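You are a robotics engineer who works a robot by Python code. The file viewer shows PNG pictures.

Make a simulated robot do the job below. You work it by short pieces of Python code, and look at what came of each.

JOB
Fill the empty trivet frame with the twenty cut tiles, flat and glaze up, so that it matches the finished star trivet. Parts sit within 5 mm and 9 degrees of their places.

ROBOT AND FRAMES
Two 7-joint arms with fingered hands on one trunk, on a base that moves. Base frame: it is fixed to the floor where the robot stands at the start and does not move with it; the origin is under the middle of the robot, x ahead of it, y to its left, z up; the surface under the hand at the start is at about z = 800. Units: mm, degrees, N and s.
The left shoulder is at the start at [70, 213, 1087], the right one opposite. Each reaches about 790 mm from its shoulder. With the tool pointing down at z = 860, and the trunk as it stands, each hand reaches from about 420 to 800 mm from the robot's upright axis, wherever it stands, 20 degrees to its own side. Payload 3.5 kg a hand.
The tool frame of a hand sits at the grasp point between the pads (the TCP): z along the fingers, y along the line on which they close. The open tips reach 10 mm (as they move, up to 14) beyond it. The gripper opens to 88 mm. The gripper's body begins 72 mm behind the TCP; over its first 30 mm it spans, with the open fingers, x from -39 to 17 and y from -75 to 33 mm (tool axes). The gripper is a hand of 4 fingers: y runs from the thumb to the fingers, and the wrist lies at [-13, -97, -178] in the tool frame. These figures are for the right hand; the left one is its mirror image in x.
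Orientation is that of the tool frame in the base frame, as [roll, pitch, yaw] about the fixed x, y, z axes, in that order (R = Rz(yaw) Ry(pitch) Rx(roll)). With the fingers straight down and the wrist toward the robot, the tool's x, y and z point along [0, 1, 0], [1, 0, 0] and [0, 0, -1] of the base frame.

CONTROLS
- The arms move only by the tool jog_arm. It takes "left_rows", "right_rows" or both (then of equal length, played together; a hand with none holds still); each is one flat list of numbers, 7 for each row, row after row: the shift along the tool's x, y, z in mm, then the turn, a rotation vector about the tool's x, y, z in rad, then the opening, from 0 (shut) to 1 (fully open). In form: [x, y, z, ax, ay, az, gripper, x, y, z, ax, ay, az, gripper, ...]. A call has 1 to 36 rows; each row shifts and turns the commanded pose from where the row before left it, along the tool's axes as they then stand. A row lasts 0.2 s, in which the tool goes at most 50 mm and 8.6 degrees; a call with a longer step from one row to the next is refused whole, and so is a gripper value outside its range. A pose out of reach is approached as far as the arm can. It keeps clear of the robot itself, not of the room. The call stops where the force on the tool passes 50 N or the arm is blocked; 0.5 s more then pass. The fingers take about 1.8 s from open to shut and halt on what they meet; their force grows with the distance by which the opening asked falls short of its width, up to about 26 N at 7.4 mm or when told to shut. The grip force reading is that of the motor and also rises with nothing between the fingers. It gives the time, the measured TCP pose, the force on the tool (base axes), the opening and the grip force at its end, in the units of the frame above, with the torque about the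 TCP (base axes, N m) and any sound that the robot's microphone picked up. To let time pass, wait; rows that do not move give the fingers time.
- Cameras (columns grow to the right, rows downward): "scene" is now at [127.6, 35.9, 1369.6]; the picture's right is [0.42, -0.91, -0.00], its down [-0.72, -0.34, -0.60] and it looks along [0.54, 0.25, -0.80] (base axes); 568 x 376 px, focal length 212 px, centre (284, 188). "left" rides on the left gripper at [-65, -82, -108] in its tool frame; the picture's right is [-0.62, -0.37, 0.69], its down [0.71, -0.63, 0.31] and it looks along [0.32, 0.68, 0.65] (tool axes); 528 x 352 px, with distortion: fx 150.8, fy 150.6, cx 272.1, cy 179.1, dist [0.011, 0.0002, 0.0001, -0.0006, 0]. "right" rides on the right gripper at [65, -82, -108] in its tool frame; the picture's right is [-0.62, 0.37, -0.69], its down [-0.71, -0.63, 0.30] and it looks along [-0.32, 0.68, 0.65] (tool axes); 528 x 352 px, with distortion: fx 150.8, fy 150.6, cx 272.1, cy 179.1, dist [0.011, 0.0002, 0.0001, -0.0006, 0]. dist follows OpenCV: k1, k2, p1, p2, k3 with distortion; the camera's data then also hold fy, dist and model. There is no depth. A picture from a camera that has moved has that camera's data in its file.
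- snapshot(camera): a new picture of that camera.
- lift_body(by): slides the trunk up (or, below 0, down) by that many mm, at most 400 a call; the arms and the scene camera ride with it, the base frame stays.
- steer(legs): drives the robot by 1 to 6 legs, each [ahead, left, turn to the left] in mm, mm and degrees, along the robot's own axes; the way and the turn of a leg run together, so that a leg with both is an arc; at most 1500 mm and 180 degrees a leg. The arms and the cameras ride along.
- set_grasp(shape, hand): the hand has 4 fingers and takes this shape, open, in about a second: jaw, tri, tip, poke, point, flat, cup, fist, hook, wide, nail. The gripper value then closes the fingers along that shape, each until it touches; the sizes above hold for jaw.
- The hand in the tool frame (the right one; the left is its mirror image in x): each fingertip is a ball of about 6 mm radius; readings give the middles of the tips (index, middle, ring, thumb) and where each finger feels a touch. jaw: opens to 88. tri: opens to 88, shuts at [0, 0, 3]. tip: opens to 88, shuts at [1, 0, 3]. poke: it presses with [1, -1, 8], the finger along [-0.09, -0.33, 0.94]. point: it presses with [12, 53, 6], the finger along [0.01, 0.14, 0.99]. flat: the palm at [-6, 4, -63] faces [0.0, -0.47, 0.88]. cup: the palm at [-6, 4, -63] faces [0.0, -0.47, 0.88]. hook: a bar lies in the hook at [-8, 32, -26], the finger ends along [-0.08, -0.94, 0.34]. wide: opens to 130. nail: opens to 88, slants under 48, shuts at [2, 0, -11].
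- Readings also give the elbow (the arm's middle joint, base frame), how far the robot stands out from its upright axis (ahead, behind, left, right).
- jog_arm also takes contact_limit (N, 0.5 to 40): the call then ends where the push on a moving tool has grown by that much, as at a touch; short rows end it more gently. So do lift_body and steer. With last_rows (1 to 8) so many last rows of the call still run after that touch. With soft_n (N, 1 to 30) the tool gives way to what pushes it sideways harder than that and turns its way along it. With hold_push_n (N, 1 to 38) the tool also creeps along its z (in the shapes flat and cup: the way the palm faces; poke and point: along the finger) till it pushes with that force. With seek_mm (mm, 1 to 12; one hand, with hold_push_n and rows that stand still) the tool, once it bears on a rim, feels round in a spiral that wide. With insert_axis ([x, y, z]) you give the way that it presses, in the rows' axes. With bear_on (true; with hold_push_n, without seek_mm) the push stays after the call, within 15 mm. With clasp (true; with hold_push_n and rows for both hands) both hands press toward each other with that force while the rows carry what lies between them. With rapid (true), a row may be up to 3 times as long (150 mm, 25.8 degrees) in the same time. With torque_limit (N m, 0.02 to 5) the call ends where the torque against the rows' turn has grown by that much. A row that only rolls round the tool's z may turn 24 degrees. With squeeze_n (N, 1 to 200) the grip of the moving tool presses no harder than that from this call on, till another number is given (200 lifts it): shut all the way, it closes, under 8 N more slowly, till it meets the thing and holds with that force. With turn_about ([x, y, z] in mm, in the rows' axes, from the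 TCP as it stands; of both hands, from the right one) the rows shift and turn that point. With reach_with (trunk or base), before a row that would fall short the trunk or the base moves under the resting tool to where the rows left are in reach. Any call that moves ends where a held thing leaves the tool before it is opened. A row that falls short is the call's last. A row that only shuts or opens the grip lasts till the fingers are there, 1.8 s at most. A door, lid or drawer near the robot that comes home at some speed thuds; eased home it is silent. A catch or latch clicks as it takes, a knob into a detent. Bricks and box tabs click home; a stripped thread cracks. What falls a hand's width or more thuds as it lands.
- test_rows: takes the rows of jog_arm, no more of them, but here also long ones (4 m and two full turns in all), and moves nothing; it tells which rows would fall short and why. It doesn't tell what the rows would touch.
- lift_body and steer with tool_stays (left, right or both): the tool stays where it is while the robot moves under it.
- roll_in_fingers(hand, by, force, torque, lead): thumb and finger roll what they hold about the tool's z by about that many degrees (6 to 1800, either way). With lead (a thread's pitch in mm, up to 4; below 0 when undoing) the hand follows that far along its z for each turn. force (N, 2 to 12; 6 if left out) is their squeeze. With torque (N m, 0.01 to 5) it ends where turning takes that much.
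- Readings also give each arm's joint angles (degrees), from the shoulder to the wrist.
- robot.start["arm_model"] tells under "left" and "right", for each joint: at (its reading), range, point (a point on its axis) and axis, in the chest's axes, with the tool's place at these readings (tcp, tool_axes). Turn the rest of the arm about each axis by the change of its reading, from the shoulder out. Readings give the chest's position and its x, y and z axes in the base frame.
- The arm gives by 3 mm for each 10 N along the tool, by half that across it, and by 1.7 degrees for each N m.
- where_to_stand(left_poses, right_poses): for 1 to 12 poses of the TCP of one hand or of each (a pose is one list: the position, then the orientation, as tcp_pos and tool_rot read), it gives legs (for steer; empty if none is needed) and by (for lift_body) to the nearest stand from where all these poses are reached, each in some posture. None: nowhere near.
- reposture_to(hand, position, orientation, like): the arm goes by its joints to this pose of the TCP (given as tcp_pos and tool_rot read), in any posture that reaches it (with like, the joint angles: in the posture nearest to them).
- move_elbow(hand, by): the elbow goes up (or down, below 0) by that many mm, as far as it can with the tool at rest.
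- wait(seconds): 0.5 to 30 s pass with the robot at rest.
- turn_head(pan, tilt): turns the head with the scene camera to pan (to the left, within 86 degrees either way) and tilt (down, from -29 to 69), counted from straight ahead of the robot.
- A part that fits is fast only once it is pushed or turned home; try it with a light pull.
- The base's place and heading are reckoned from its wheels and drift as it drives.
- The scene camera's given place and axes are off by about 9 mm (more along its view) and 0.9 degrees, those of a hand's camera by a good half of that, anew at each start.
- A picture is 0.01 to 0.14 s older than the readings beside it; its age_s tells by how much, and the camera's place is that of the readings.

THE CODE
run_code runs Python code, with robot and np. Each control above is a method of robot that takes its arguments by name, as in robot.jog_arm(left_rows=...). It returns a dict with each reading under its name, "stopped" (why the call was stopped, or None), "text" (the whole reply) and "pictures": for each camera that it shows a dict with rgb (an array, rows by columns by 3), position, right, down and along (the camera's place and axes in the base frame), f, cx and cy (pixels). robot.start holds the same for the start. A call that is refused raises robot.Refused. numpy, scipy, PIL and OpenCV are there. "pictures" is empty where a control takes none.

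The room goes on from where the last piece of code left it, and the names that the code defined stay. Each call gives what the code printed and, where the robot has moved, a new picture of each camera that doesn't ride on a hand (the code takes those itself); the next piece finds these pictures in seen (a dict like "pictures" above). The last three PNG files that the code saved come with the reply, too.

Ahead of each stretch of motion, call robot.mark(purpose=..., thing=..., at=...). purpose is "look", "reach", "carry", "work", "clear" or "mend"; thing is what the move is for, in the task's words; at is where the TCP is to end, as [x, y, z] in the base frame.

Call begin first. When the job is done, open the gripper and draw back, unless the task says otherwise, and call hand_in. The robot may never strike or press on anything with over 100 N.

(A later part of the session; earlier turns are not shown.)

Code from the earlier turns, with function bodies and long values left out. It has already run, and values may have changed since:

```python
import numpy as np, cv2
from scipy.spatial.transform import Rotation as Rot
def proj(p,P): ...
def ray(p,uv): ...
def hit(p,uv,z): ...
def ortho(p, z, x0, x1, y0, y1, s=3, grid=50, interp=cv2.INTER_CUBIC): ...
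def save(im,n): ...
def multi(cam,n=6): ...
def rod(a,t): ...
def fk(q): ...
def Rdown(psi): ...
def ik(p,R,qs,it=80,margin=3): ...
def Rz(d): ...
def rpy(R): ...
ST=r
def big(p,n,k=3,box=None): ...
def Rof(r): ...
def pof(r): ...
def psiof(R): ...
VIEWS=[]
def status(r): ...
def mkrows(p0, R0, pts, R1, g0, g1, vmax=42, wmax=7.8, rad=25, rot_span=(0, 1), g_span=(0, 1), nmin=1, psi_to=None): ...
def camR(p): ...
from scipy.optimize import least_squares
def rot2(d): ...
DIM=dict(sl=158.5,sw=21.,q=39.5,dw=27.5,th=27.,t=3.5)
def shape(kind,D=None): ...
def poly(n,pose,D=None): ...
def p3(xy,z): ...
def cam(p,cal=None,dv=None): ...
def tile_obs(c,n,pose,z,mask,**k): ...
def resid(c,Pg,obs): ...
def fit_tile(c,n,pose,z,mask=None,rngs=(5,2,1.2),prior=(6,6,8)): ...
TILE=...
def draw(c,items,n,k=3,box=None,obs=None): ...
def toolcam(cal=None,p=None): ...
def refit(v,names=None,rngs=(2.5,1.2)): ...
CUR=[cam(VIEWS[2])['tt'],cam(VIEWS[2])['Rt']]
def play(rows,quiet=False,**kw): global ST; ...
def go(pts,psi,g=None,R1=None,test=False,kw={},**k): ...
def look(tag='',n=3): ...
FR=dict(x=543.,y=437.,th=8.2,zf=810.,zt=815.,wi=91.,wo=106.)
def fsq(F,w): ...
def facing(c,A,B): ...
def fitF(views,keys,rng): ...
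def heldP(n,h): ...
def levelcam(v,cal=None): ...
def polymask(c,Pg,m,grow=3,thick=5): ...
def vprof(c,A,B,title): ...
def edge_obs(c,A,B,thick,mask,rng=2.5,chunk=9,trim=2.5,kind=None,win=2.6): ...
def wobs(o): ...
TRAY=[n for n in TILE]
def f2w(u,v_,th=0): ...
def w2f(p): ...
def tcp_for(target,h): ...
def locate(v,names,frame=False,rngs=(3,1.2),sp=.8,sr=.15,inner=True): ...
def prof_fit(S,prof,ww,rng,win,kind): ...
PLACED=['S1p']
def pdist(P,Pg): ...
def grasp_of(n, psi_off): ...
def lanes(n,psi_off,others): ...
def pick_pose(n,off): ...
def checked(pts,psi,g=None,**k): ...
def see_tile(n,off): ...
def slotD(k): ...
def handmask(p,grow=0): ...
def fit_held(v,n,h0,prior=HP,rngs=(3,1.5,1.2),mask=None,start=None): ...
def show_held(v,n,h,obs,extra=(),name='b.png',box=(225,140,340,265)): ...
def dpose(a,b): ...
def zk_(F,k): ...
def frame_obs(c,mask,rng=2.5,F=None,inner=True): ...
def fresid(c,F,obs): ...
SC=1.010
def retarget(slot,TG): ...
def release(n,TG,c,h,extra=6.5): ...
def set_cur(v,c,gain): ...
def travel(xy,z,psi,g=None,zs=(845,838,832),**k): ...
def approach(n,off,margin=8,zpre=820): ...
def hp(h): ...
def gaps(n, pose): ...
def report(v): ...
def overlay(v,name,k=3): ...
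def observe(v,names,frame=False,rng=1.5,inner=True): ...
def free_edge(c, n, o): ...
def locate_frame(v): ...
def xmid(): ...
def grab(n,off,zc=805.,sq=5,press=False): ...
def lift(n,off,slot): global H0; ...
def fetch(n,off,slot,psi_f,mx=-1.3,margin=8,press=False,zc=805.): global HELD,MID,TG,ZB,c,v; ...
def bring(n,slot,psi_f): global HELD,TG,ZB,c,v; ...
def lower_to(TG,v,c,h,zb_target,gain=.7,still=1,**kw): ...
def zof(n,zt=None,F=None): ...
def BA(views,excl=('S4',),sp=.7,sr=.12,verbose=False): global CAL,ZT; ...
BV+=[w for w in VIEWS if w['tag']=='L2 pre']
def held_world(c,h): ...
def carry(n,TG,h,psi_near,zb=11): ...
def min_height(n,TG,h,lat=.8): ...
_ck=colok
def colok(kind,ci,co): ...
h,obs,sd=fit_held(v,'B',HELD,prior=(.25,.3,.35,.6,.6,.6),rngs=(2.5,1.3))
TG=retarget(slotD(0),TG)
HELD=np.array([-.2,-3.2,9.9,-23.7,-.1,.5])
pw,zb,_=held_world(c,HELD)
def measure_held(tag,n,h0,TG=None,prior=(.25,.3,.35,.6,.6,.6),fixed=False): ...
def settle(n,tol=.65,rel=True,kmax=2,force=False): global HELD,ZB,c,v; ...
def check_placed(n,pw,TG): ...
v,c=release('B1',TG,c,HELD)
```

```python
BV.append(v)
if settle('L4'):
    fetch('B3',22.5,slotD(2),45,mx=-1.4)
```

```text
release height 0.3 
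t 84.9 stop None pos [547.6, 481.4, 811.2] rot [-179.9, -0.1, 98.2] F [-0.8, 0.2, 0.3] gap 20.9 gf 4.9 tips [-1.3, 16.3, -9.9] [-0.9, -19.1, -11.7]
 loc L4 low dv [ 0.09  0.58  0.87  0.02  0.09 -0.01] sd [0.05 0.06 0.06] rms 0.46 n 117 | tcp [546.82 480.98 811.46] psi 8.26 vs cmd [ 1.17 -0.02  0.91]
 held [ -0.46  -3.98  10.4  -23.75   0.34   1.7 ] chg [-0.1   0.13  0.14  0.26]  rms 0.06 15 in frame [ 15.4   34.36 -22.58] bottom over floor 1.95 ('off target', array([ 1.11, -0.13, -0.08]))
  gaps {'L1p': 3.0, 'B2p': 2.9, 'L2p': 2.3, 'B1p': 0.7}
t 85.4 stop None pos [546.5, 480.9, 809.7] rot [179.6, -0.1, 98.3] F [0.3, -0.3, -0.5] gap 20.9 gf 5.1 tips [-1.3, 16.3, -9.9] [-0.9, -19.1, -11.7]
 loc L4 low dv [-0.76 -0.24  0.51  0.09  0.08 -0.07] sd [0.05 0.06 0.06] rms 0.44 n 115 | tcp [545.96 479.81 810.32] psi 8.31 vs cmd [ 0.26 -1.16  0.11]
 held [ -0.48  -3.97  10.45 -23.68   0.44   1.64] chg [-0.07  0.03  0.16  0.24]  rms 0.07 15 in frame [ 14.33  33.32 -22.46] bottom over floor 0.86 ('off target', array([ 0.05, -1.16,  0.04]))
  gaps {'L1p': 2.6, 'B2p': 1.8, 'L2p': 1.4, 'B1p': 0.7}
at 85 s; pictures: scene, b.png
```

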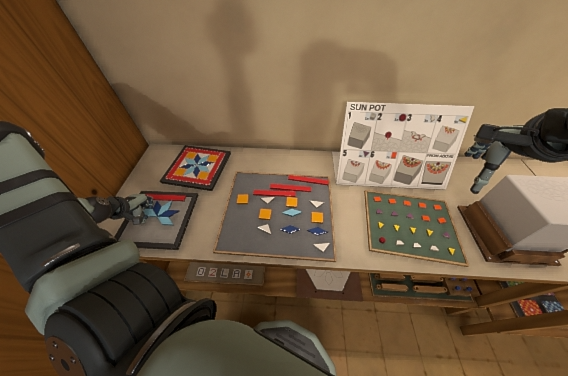

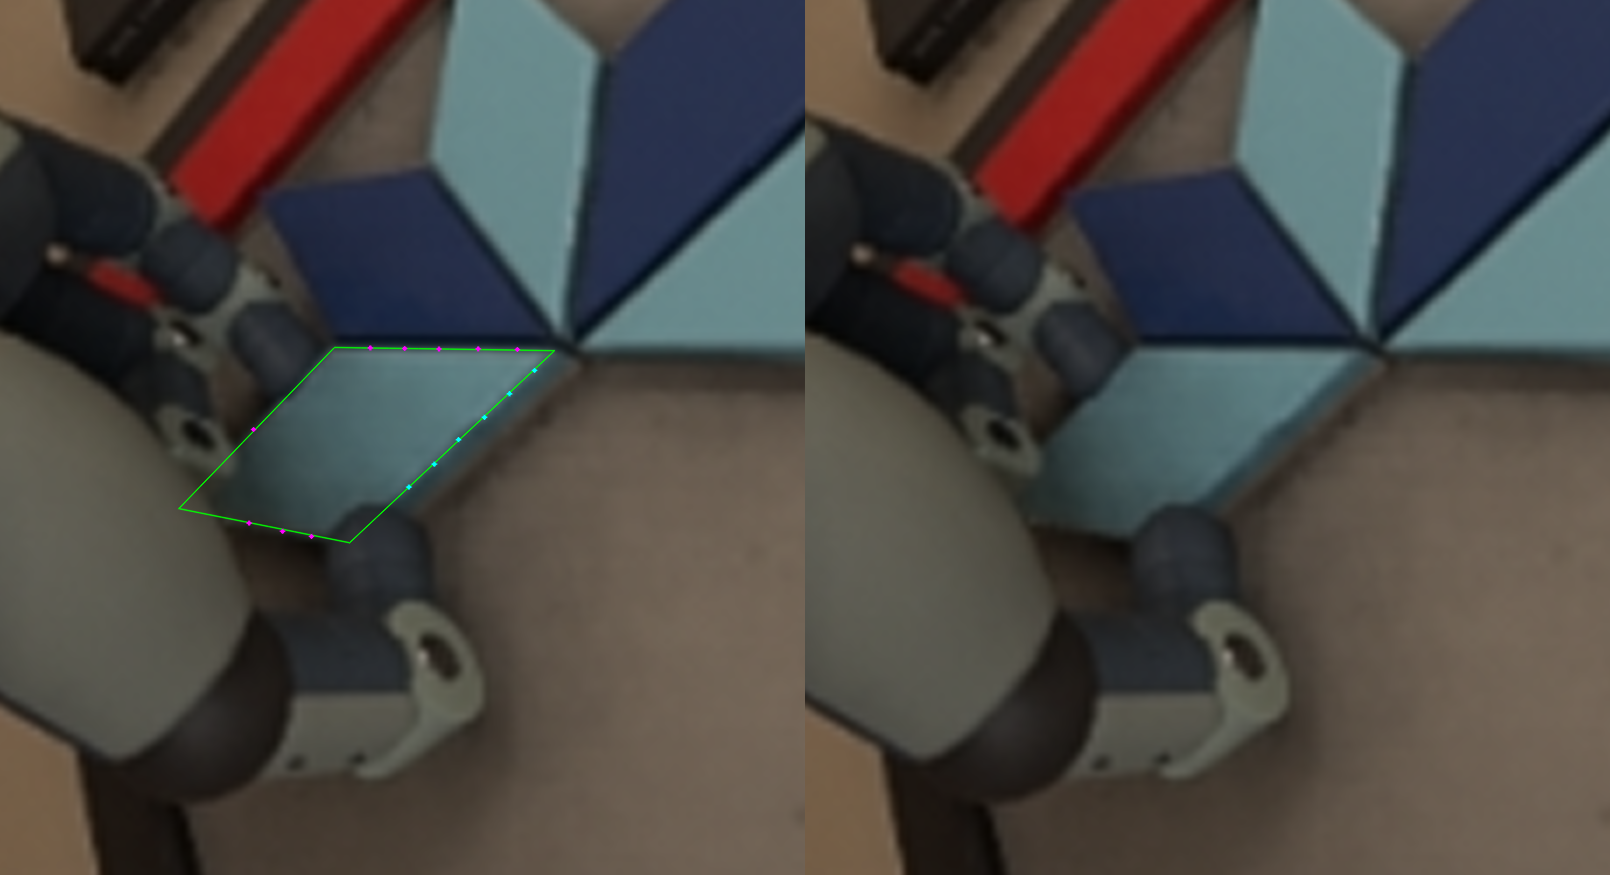

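```python
def slotQ(su,sv): return np.array([su*48.28*SC,sv*48.28*SC,0.])
def slotT(k):   # k*90 deg from the far side; apex toward the middle
    r=(40+2*28.284/3+.75*np.sqrt(2)*1/3-.75*2/3+.0)*SC; r=67.534-DIM['th']/3; r*=SC; a=np.radians(90*k)
    return np.array([r*np.cos(a),r*np.sin(a),90.*k])
def slotS(k):
    p=rot2(90*k)@[80.35,10.6]; return np.array([p[0],p[1],90.*k])
SLOTS={**{('B' if k%2==0 else 'L')+'d%d'%k:slotD(k) for k in range(8)},**{'Tt%d'%k:slotT(k) for k in range(4)},**{'Ss%d'%k:slotS(k) for k in range(4)},
 'QFL':slotQ(1,1),'QFR':slotQ(1,-1),'QNL':slotQ(-1,1),'QNR':slotQ(-1,-1)}
def sep(A,B):
    best=-1e9
    for P,Q in ((A,B),(B,A)):
        for i in range(len(P)):
            e=P[(i+1)%len(P)]-P[i]; nr=np.array([e[1],-e[0]])/np.linalg.norm(e); best=max(best,((Q-P[i])@nr).min())
    return float(best)
def empty_slots(extra=None):
    occ=[TILE[n][:2] for n in PLACED]+([extra[:2]] if extra is not None else [])
    return [k for k,s in SLOTS.items() if min(np.linalg.norm(f2w(*s)[:2]-o) for o in occ)>8]
def room(n,pose):
    A=poly(n,pose); out={k:round(sep(A,poly(k,f2w(*SLOTS[k]))),1) for k in empty_slots(pose)}
    return {k:x for k,x in out.items() if x<2.6}
def settle(n,rel=True,kmax=2,force=False,mg=.45,mr=.95):
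    global v,c,HELD,ZB
    if v.get('doubt') and not force: print('doubt: stop'); return False
    ZB,who=min_height(n,TG,HELD); print(' release height',ZB,who)
    for k in range(kmax):
        r=lower_to(TG,v,c,HELD,ZB+(.6 if k==0 else .4),gain=.6 if k==0 else .55)
        v,c,HELD=measure_held(n+' low',n,HELD,TG=TG,fixed=True); pw,zb,_=held_world(c,HELD); e=dpose(pw,TG); gp=gaps(n,pw); rm=room(n,pw); print('  gaps',gp,'room',rm)
        if ST['left_ft_force'][2]>4 or v.get('doubt'): print('pressing or doubt: stop'); return False
        ok=np.hypot(*e[:2])<1.4 and zb-FR['zf']<ZB+2.3 and min([x+(.5 if o=='wall' else 0) for o,x in gp.items()]+[9])>mg and min(list(rm.values())+[9])>mr
        if ok: break
    if ok and rel: v,c=release(n,TG,c,HELD); BV.append(v); print('  gaps',gaps(n,TILE[n+'p']),'room',room(n,TILE[n+'p']))
    return ok
for k in ('Tt0','QFL','Ss1','Bd2'): print(k,{j:round(sep(poly(k,SLOTS[k]),poly(j,SLOTS[j])),2) for j in SLOTS if j!=k and sep(poly(k,SLOTS[k]),poly(j,SLOTS[j]))<3})
print(room('L4',held_world(c,HELD)[0]))
v,c=release('L4',TG,c,HELD); BV.append(v); print(gaps('L4',TILE['L4p']),room('L4',TILE['L4p']))
fetch('B3',22.5,slotD(2),45,mx=-1.4)
```

```text
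Tt0 {'Bd0': 1.78, 'Ld7': 1.78, 'Ss0': 1.98}
QFL {'Bd0': 1.84, 'Ld1': 1.84, 'Ss0': 2.09, 'Ss1': 2.09}
Ss1 {'Tt1': 1.98, 'Ss0': 2.16, 'Ss2': 2.16, 'QFL': 2.09, 'QNL': 2.09}
Bd2 {'Ld1': 1.79, 'Ld3': 1.79, 'Bd6': 1.79, 'Tt1': 1.78, 'QNL': 1.84}
{'Bd2': 1.8, 'QFL': 1.8}
t 86.8 stop None pos [546.6, 481.0, 809.9] rot [179.7, -0.2, 98.3] F [-0.8, 0.4, 0.5] gap 34.0 gf 0.0 tips [-1.5, 23.0, -9.7] [-1.7, -23.7, -11.0]
 loc L4 released dv [-0.92 -0.12  0.37  0.12  0.08 -0.07] sd [0.05 0.06 0.06] rms 0.45 n 115 | tcp [546.   480.03 810.27] psi 8.26 vs cmd [ 0.04  0.22 -0.04]
 placed L4p [ 14.17  33.6  -22.36] off target [-0.12 -0.88  0.14] vs held [-0.17  0.28  0.09] sd [0.15 0.31 0.55 0.14] 10
{'L1p': 2.9, 'B2p': 2.1, 'L2p': 1.4, 'B1p': 1.1} {'Bd2': 1.7, 'Tt1': 2.2, 'QFL': 1.9}
t 90.6 stop None pos [572.2, -10.0, 821.6] rot [180.0, 0.1, 123.0] F [0.7, 0.1, -0.1] gap 33.9 gf 0.1 tips [-1.5, 23.0, -9.7] [-1.7, -23.7, -11.0]
  rows 14 ztr 845 bow 0 q [115.1, -11.1, 29.2, 117.0, 57.4, 11.6, 75.2] elbow [482.3, -0.9, 1264.6]
 loc B3 above dv [ 0.7  -0.08  0.54 -0.01 -0.14  0.01] sd [0.05 0.03 0.11] rms 0.67 n 158 | tcp [571.13 -10.72 821.33] psi 33.03 vs cmd [0.78 0.98 1.33]
 tile B3 [570.6  -13.12  10.62] moved [-0.1   0.03  0.07] sd [0.1  0.22 0.3  0.11] 10
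t 93.0 stop None pos [572.8, -10.6, 805.9] rot [-179.8, 0.0, 123.5] F [-0.2, -0.6, 1.5] gap 21.7 gf 5.1 tips [-1.1, 16.8, -9.6] [-2.0, -19.5, -10.2]
  touch [[-0.8, 12.8, -8.9], None, None, [-1.5, -14.2, -9.2]]
t 93.9 stop None pos [571.9, -9.5, 822.7] rot [-179.8, 0.0, 123.5] F [-0.7, 0.8, 1.1] gap 21.7 gf 5.3 tips [-1.6, 16.6, -10.2] [-2.0, -19.5, -10.2]
  touch [[-1.1, 13.0, -8.7], None, None, [-1.1, -14.7, -8.9]]
 held [ -0.42  -0.61   8.99 -23.57   0.6    0.36] sd [0.33 0.29 0.49 0.5  0.86 1.32 0.29] 13
 loc B3 lifted dv [-0.44  0.46 -0.46 -0.   -0.21  0.03] sd [0.06 0.03 0.12] rms 0.66 n 148 | tcp [571.43 -11.16 821.08] psi 33.51 vs cmd [1.18 0.52 0.08]
 release height (1.8, 'index L4p') psi 53.16471876171123
t 98.0 stop None pos [517.0, 475.6, 823.5] rot [179.8, -0.3, 143.0] F [0.1, 0.0, -0.7] gap 21.1 gf 4.7 tips [-1.6, 16.6, -10.2] [-2.0, -19.5, -10.2]
  rows 15 ztr 845 bow 0 q [148.1, 53.7, -50.8, 112.9, 1.7, 30.0, 0.3] elbow [402.4, 351.5, 1290.0]
 loc B3 pre dv [ 0.31 -0.98 -0.06 -0.06 -0.02 -0.04] sd [0.05 0.03 0.06] rms 0.55 n 154 | tcp [517.13 474.57 822.58] psi 53.01 vs cmd [-0.08  0.42  1.16]
 held [ -0.6   -0.79   8.33 -23.95   0.85   0.35] chg [-0.18 -0.18 -0.66 -0.37]  rms 0.29 13 in frame [-14.3   34.62  21.97] bottom over floor 11.0 ('off target', array([-0.01,  0.14, -0.53]))
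at 98 s; pictures: scene, c.png, a.png, b.png
```

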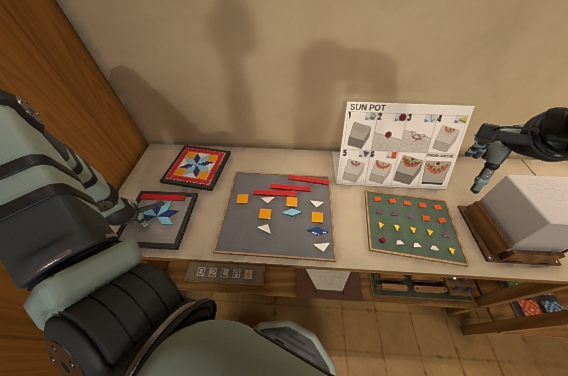

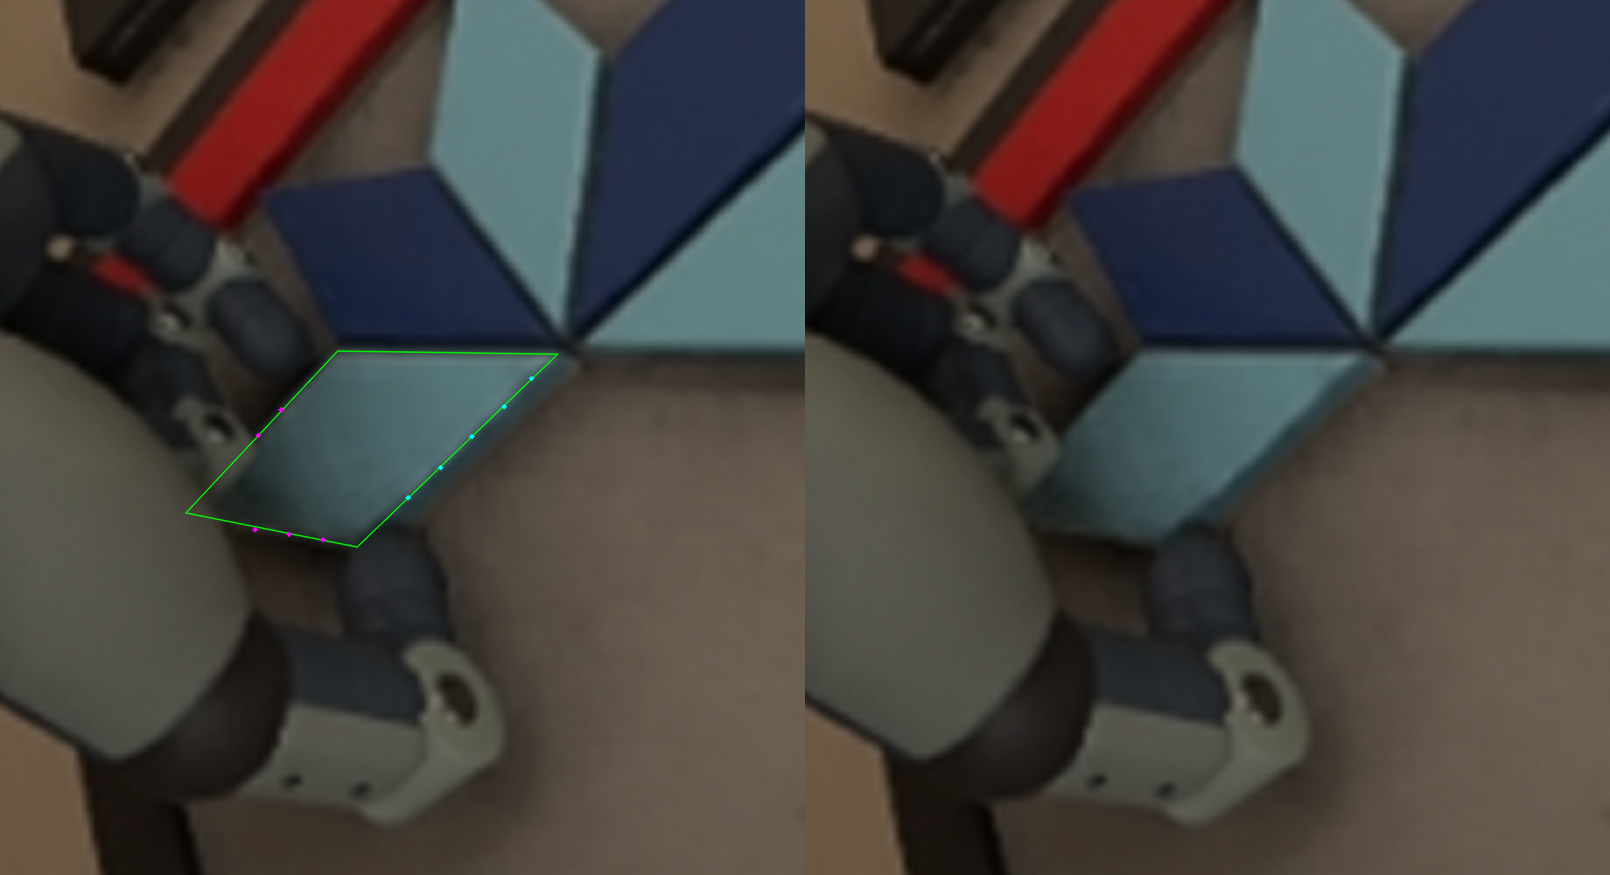

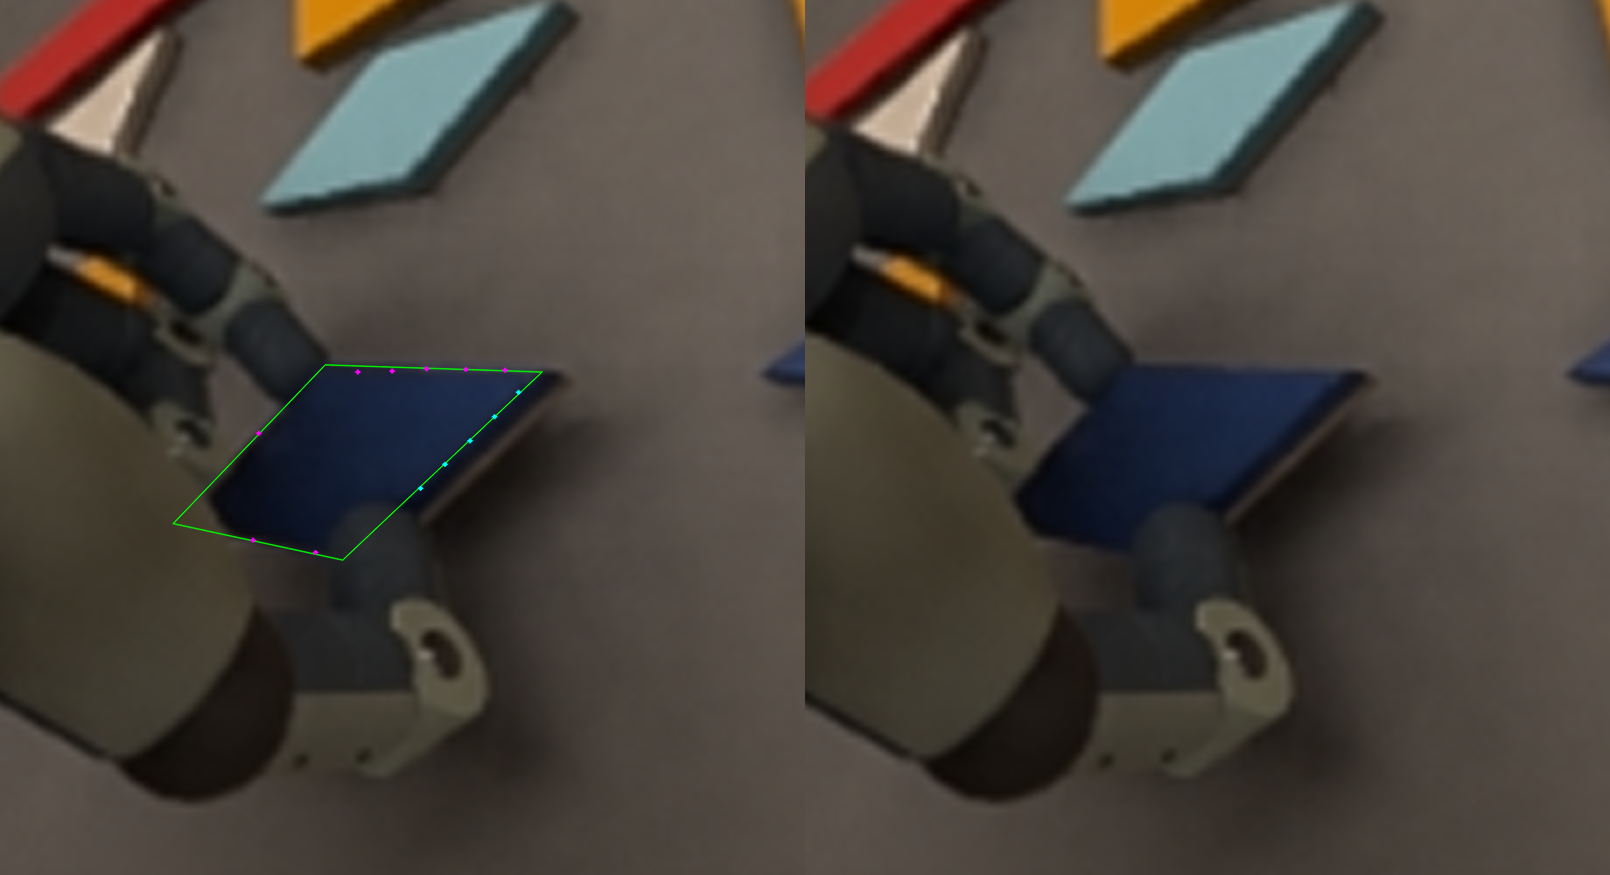

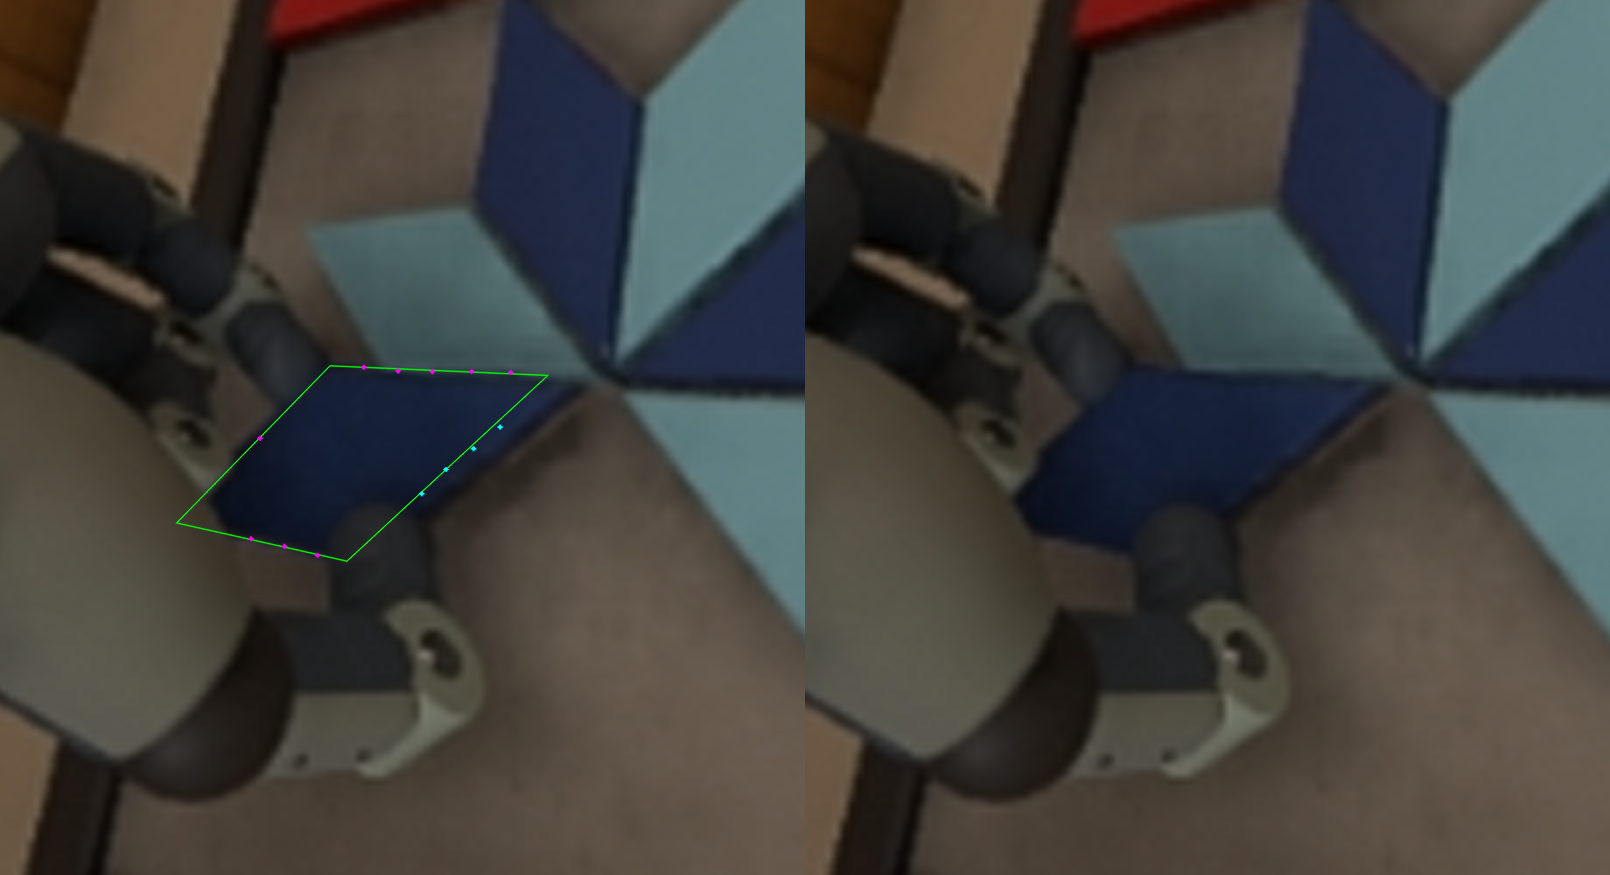

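```python
def enh(v,box,k=10,gain=3.0):
    im=v['rgb'][box[1]:box[3],box[0]:box[2]].astype(np.float32)
    return cv2.resize(np.clip(255*(im*gain/255)**.8,0,255).astype(np.uint8),None,fx=k,fy=k,interpolation=cv2.INTER_CUBIC)
w=[x for x in VIEWS if x['tag']=='B3 lifted'][0]
save(np.hstack([enh(x,(245,175,320,235),11,2.2) for x in (w,v)]),'a.png')
h,obs,sd=fit_held(v,'B',w['h'],prior=(.4,2,2,3,5,3),rngs=(3,2,1.2)); print(h.round(2),sd.round(2),len(obs)); show_held(v,'B',h,obs); print(ST['left_touch'])
```

```text
[ -0.44  -0.84   7.64 -23.12   3.26   2.5 ] [0.37 0.34 0.61 0.85 2.14 2.46 0.36] 13
[[-0.4, 11.9, -8.2], None, None, [1.2, -15.8, -5.2]]
at 98 s; pictures: a.png, b.png
```

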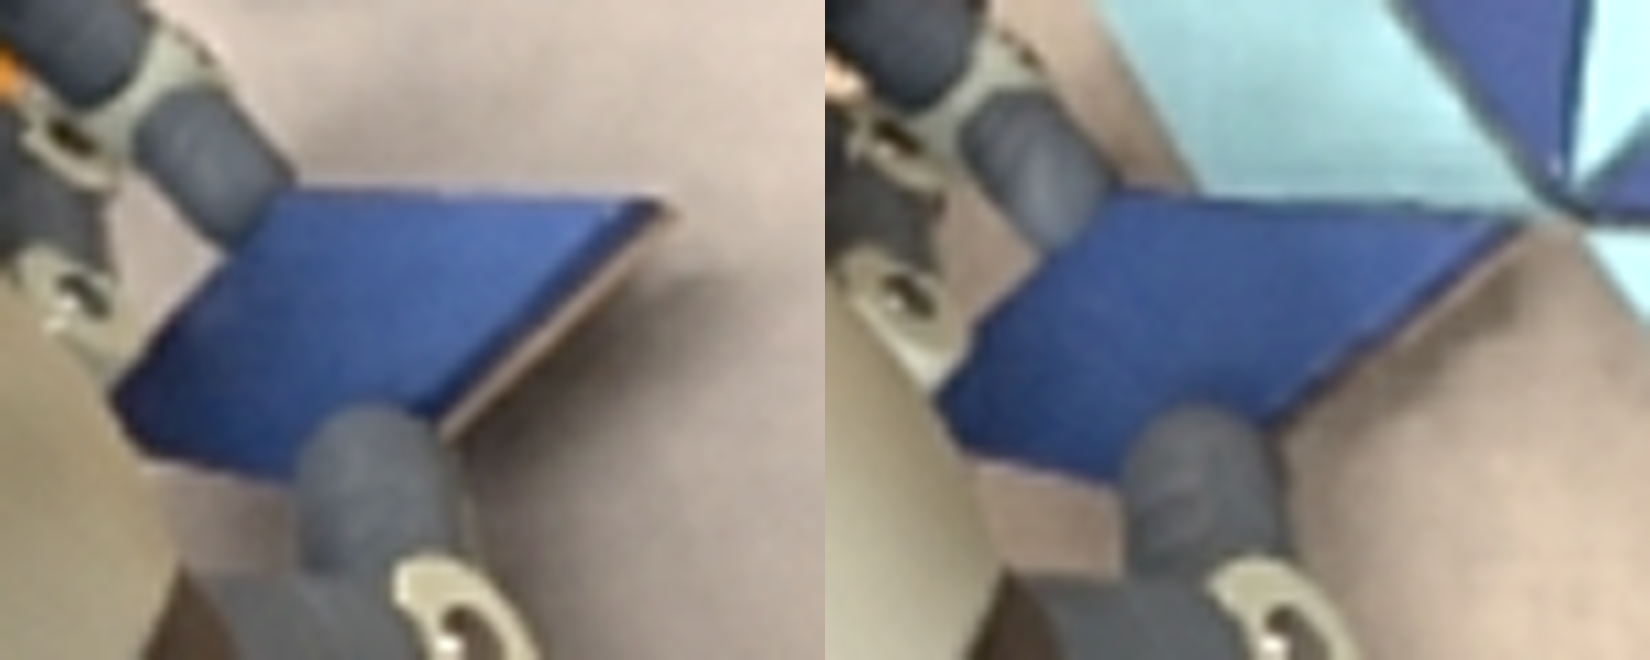

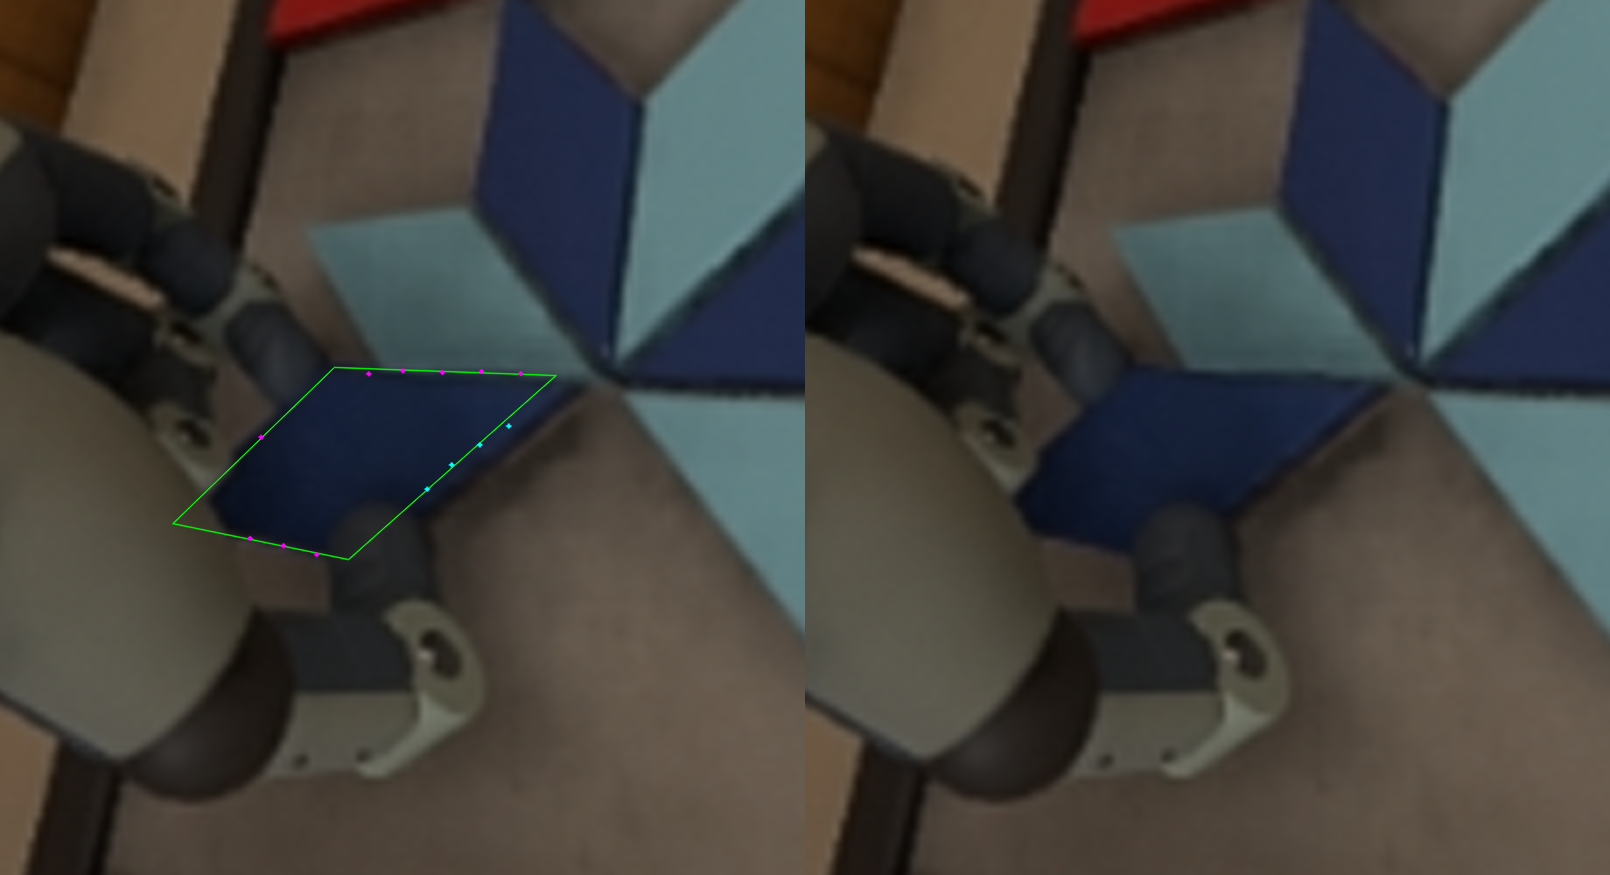

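```python
lc=levelcam(v)
U=lambda x,y:np.array([(x-825)/11+245-.5,y/11+175-.5])
man=[(0,0,[U(1500,242),U(1400,325),U(1300,405)]),(0,1,[U(1210,198),U(1350,206),U(1490,214)]),(0,2,[U(1040,268),U(975,330)]),(0,3,[U(980,452),U(1105,480)])]
Pg=heldP('B',h); print(proj(lc,Pg).round(1))
def lined(A,B,u):
    a,b=proj(lc,A),proj(lc,B); e=(b-a)/np.linalg.norm(b-a); return e[0]*(u[1]-a[1])-e[1]*(u[0]-a[0])
def f(x):
    Pg=heldP('B',x); up=(Rz(x[3])@Rot.from_euler('xy',x[4:6],degrees=True).as_matrix())[:,2]; out=[]
    for (e,dz),(_,_,us) in zip([(2,4.9),(3,0),(0,0),(1,0)],man):
        out+=[lined(Pg[e]-up*dz,Pg[(e+1)%4]-up*dz,u)/.25 for u in us]
    return np.r_[out,(x-[-.7,-.6,8,-23.5,3,0])/[.7,2,3,3,10,8]]
s=least_squares(f,h); print(s.x.round(2),s.fun.round(1)); HT=s.x
pw,zb,Rw=held_world(c,HT); print(w2f(pw).round(2),zb-FR['zf'],gaps('B3',pw),(heldP('B',HT)[:,2]).round(1))
draw(lc,[heldP('B',HT)],'a.png',11,(245,175,320,235))
```

```text
[[272.3 192. ]
 [249.2 214.3]
 [274.3 219.4]
 [303.9 193.2]]
[ -0.06  -0.76   7.87 -24.13   5.12   3.63] [-0.3  0.3 -0.  -1.  -0.4  0.2  0.7 -0.4 -0.3 -0.7  0.9 -0.1 -0.  -0.2  0.2  0.5]
[-14.31  35.26  21.81] 10.535366354201642 {'L1p': 4.1, 'B2p': 2.6, 'L2p': 4.0, 'B1p': 3.8, 'L4p': 1.6} [ 6.9 11.   8.8  4.7]
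at 98 s; pictures: a.png
```

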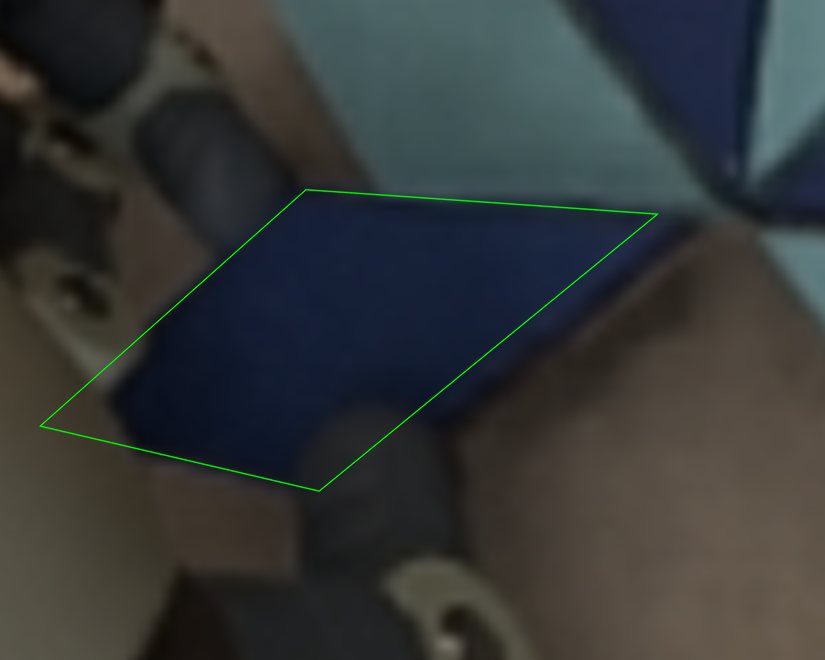

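```python
T2=TG.copy(); T2[:2]+=rot2(FR['th'])@[-.2,.3]
r=lower_to(T2,v,c,HT,.9,gain=.6)
v=look('B3 low'); h,obs,sd=fit_held(v,'B',[-.5,-.6,8.7,-23.6,1,.5],prior=(.6,2,2,3,2,2),rngs=(1.8,1.1)); print(h.round(2),sd.round(2),len(obs),ST['left_touch'])
v['mask']=polymask(levelcam(v),heldP('B',h),handmask(v),grow=1,thick=7); c=locate_frame(v); HELD=h
pw,zb,_=held_world(c,h); print(dpose(pw,TG).round(2),zb-FR['zf'],gaps('B3',pw),room('B3',pw))
show_held(v,'B',h,obs); save(enh(v,(245,175,320,235),11,2.2),'a.png')
```

```text
t 98.9 stop None pos [518.1, 474.8, 814.7] rot [-179.8, -0.1, 143.5] F [-0.3, 0.3, -0.4] gap 21.1 gf 4.9 tips [-1.6, 16.6, -10.2] [-2.0, -19.5, -10.2]
[ -1.99  -2.65   9.67 -23.11   3.43  -2.94] [0.77 0.62 1.04 0.71 1.79 2.87 0.27] 15 [[-0.7, 12.5, -9.3], None, None, [2.0, -14.6, -5.8]]
 loc B3 low dv [ 0.35  1.19  0.03  0.08 -0.01 -0.01] sd [0.05 0.02 0.05] rms 0.59 n 155 | tcp [517.85 473.96 814.17] psi 53.51 vs cmd [ 0.84 -0.11  1.22]
[ 1.2  -2.51  0.81] 3.9352150892565305 {'L1p': 2.0, 'B2p': 0.5, 'L2p': 2.0, 'B1p': 1.6, 'L4p': 0.1} {'Ld3': 0.8}
at 99 s; pictures: scene, b.png, a.png
```

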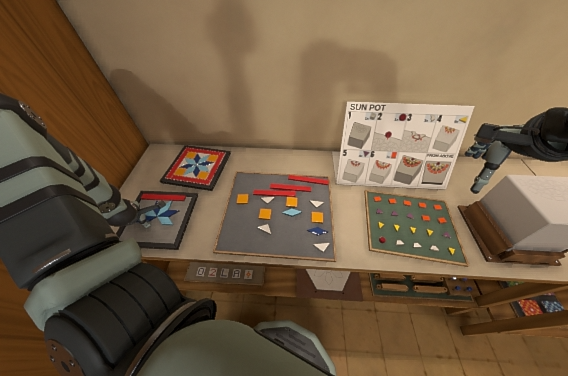

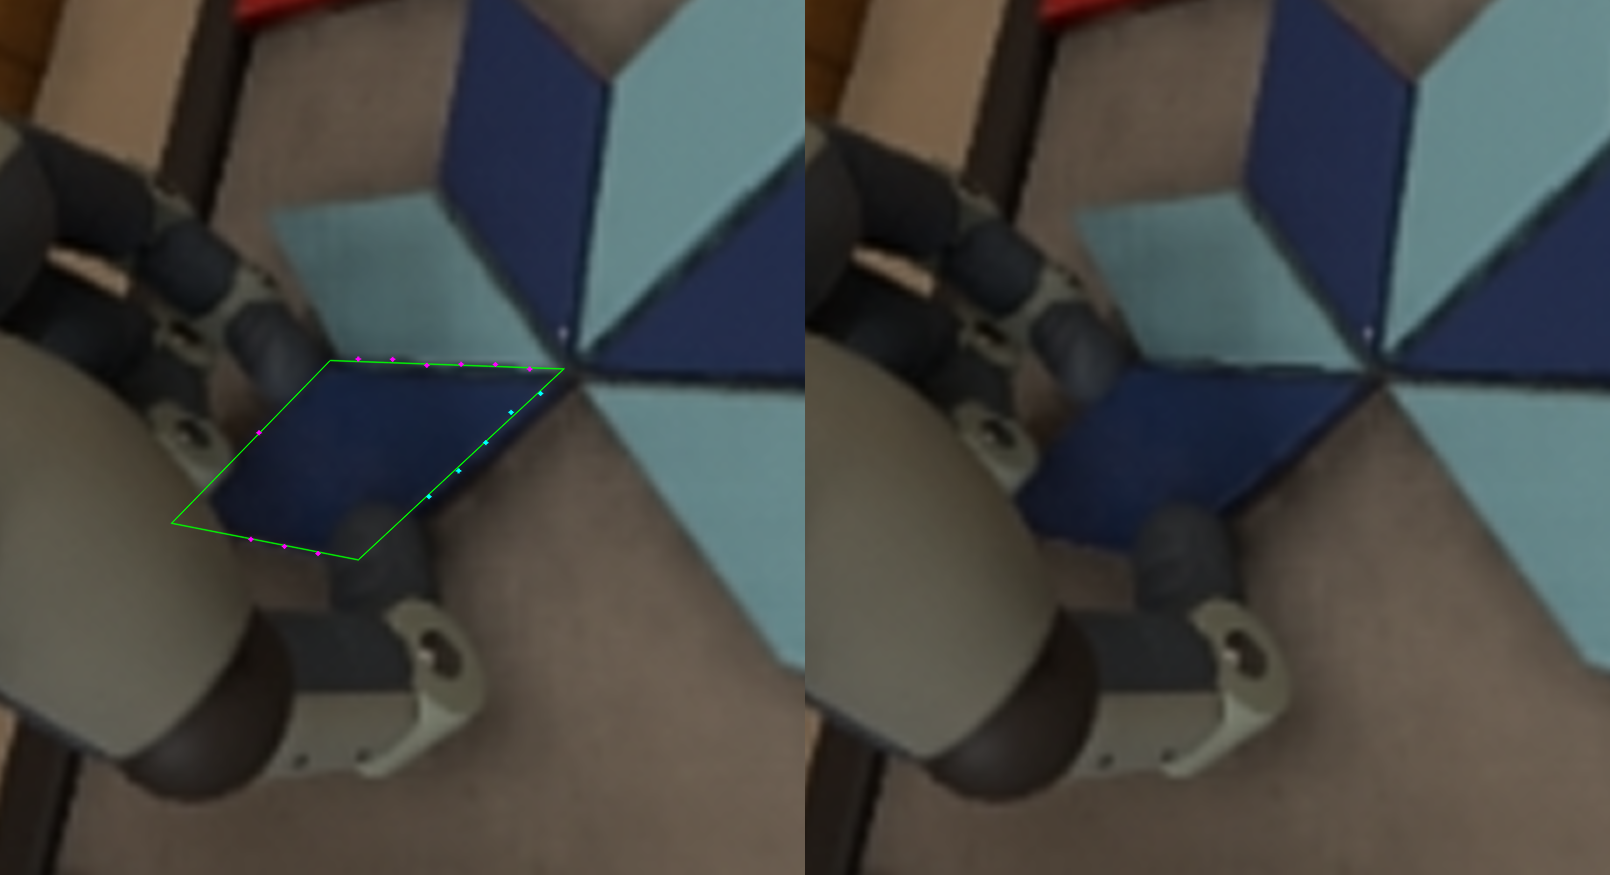

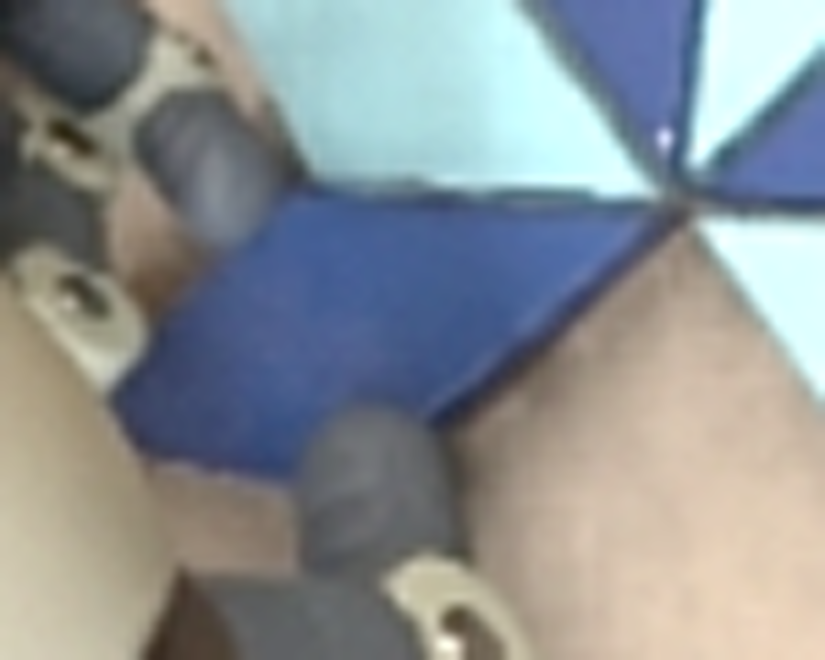

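```python
HELD=HT; pw,zb,_=held_world(c,HT); print(dpose(pw,TG).round(2),zb-FR['zf'],gaps('B3',pw),room('B3',pw))
v,c=release('B3',TG,c,HELD); BV.append(v); print(gaps('B3',TILE['B3p']),room('B3',TILE['B3p']))
save(enh(v,(245,175,320,235),11,2.2),'a.png')
BA(BV); c=cam(v); CUR[:]=[c['tt'],c['Rt']]
save(ortho(c,zof('p'),425,650,330,555,s=5,grid=0),'b.png')
for n,offs in (('Q3',[-90]),('Q4',[-90,0]),('Q1',[0,-90]),('Q2',[0,-90]),('L3',[22.5,-22.5]),('B4',[-22.5,22.5]),('T3',[-180]),('T4',[0])): print(n,np.round(TILE[n],1),[lanes(n,o,TRAY) for o in offs])
```

```text
[ 0.62  0.12 -0.22] 2.1269311937965085 {'L1p': 3.2, 'B2p': 1.6, 'L2p': 2.9, 'B1p': 2.8, 'L4p': 1.0} {'Ld3': 2.2, 'Tt1': 1.1, 'QNL': 2.4}
t 100.5 stop None pos [518.1, 474.9, 814.6] rot [-179.8, -0.1, 143.5] F [1.1, 0.2, -0.8] gap 33.0 gf 0.0 tips [-1.1, 23.0, -9.2] [-0.8, -23.6, -11.3]
 loc B3 released dv [ 0.44  1.03 -0.01  0.07 -0.01 -0.01] sd [0.04 0.02 0.05] rms 0.58 n 155 | tcp [517.96 473.97 813.99] psi 53.51 vs cmd [ 0.11  0.01 -0.18]
 placed B3p [-13.96  33.92  21.13] off target [ 0.32 -0.56 -1.37] vs held [-0.3  -0.68 -1.15] sd [0.3  0.41 0.91 0.43] 10
{'L1p': 4.1, 'B2p': 2.6, 'L2p': 2.9, 'B1p': 3.7, 'L4p': 1.2} {'Ld3': 0.9, 'Bd4': 2.2, 'Tt1': 1.2, 'QNL': 2.1}
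BA it 2 rms 0.5 cal [-1.05 -3.76 -7.05  0.05  0.5  -0.3 ] z 815.98 FR [535.95 440.77   7.06 812.41 817.14  91.01 107.02   7.42] [0.29 0.29 0.1  0.57 0.57 0.09 0.11 0.08]
[('S1p', [80.34, 10.01, -0.05]), ('L1p', [35.32, -13.67, 68.76]), ('B2p', [14.48, -33.82, 22.54]), ('L2p', [-13.92, -34.06, -22.68]), ('B1p', [34.08, 14.35, -66.72]), ('L4p', [14.03, 33.63, -22.05]), ('B3p', [-13.96, 33.75, 20.38])]
Q3 [678.9  -2.2   4.6] [(np.float64(-85.4), [(45, ''), (49, 'T1')])]
Q4 [631.2 -97.4   4. ] [(np.float64(-86.0), [(45, ''), (45, '')]), (np.float64(4.0), [(20, 'T2'), (18, 'B4')])]
Q1 [661.1 177.   10.9] [(np.float64(10.9), [(45, ''), (45, '')]), (np.float64(-79.1), [(46, 'T1'), (45, '')])]
Q2 [613.2  81.6   4.2] [(np.float64(4.2), [(20, 'T1'), (26, 'T3')]), (np.float64(-85.8), [(45, ''), (45, '')])]
L3 [635.8  -9.4  12.5] [(np.float64(35.0), [(14, 'Q3'), (45, '')]), (np.float64(-10.0), [(12, 'Q3'), (45, '')])]
B4 [ 579.4 -102.4    4.7] [(np.float64(-17.8), [(21, 'Q4'), (39, 'T4')]), (np.float64(27.2), [(22, 'Q4'), (32, 'T4')])]
T3 [558.2  68.4 162.6] [(np.float64(-17.4), [(21, 'Q2'), (45, '')])]
T4 [ 529.1 -120.2   15.3] [(np.float64(15.3), [(31, 'B4'), (45, '')])]
at 101 s; pictures: scene, c.png, a.png, b.png
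```

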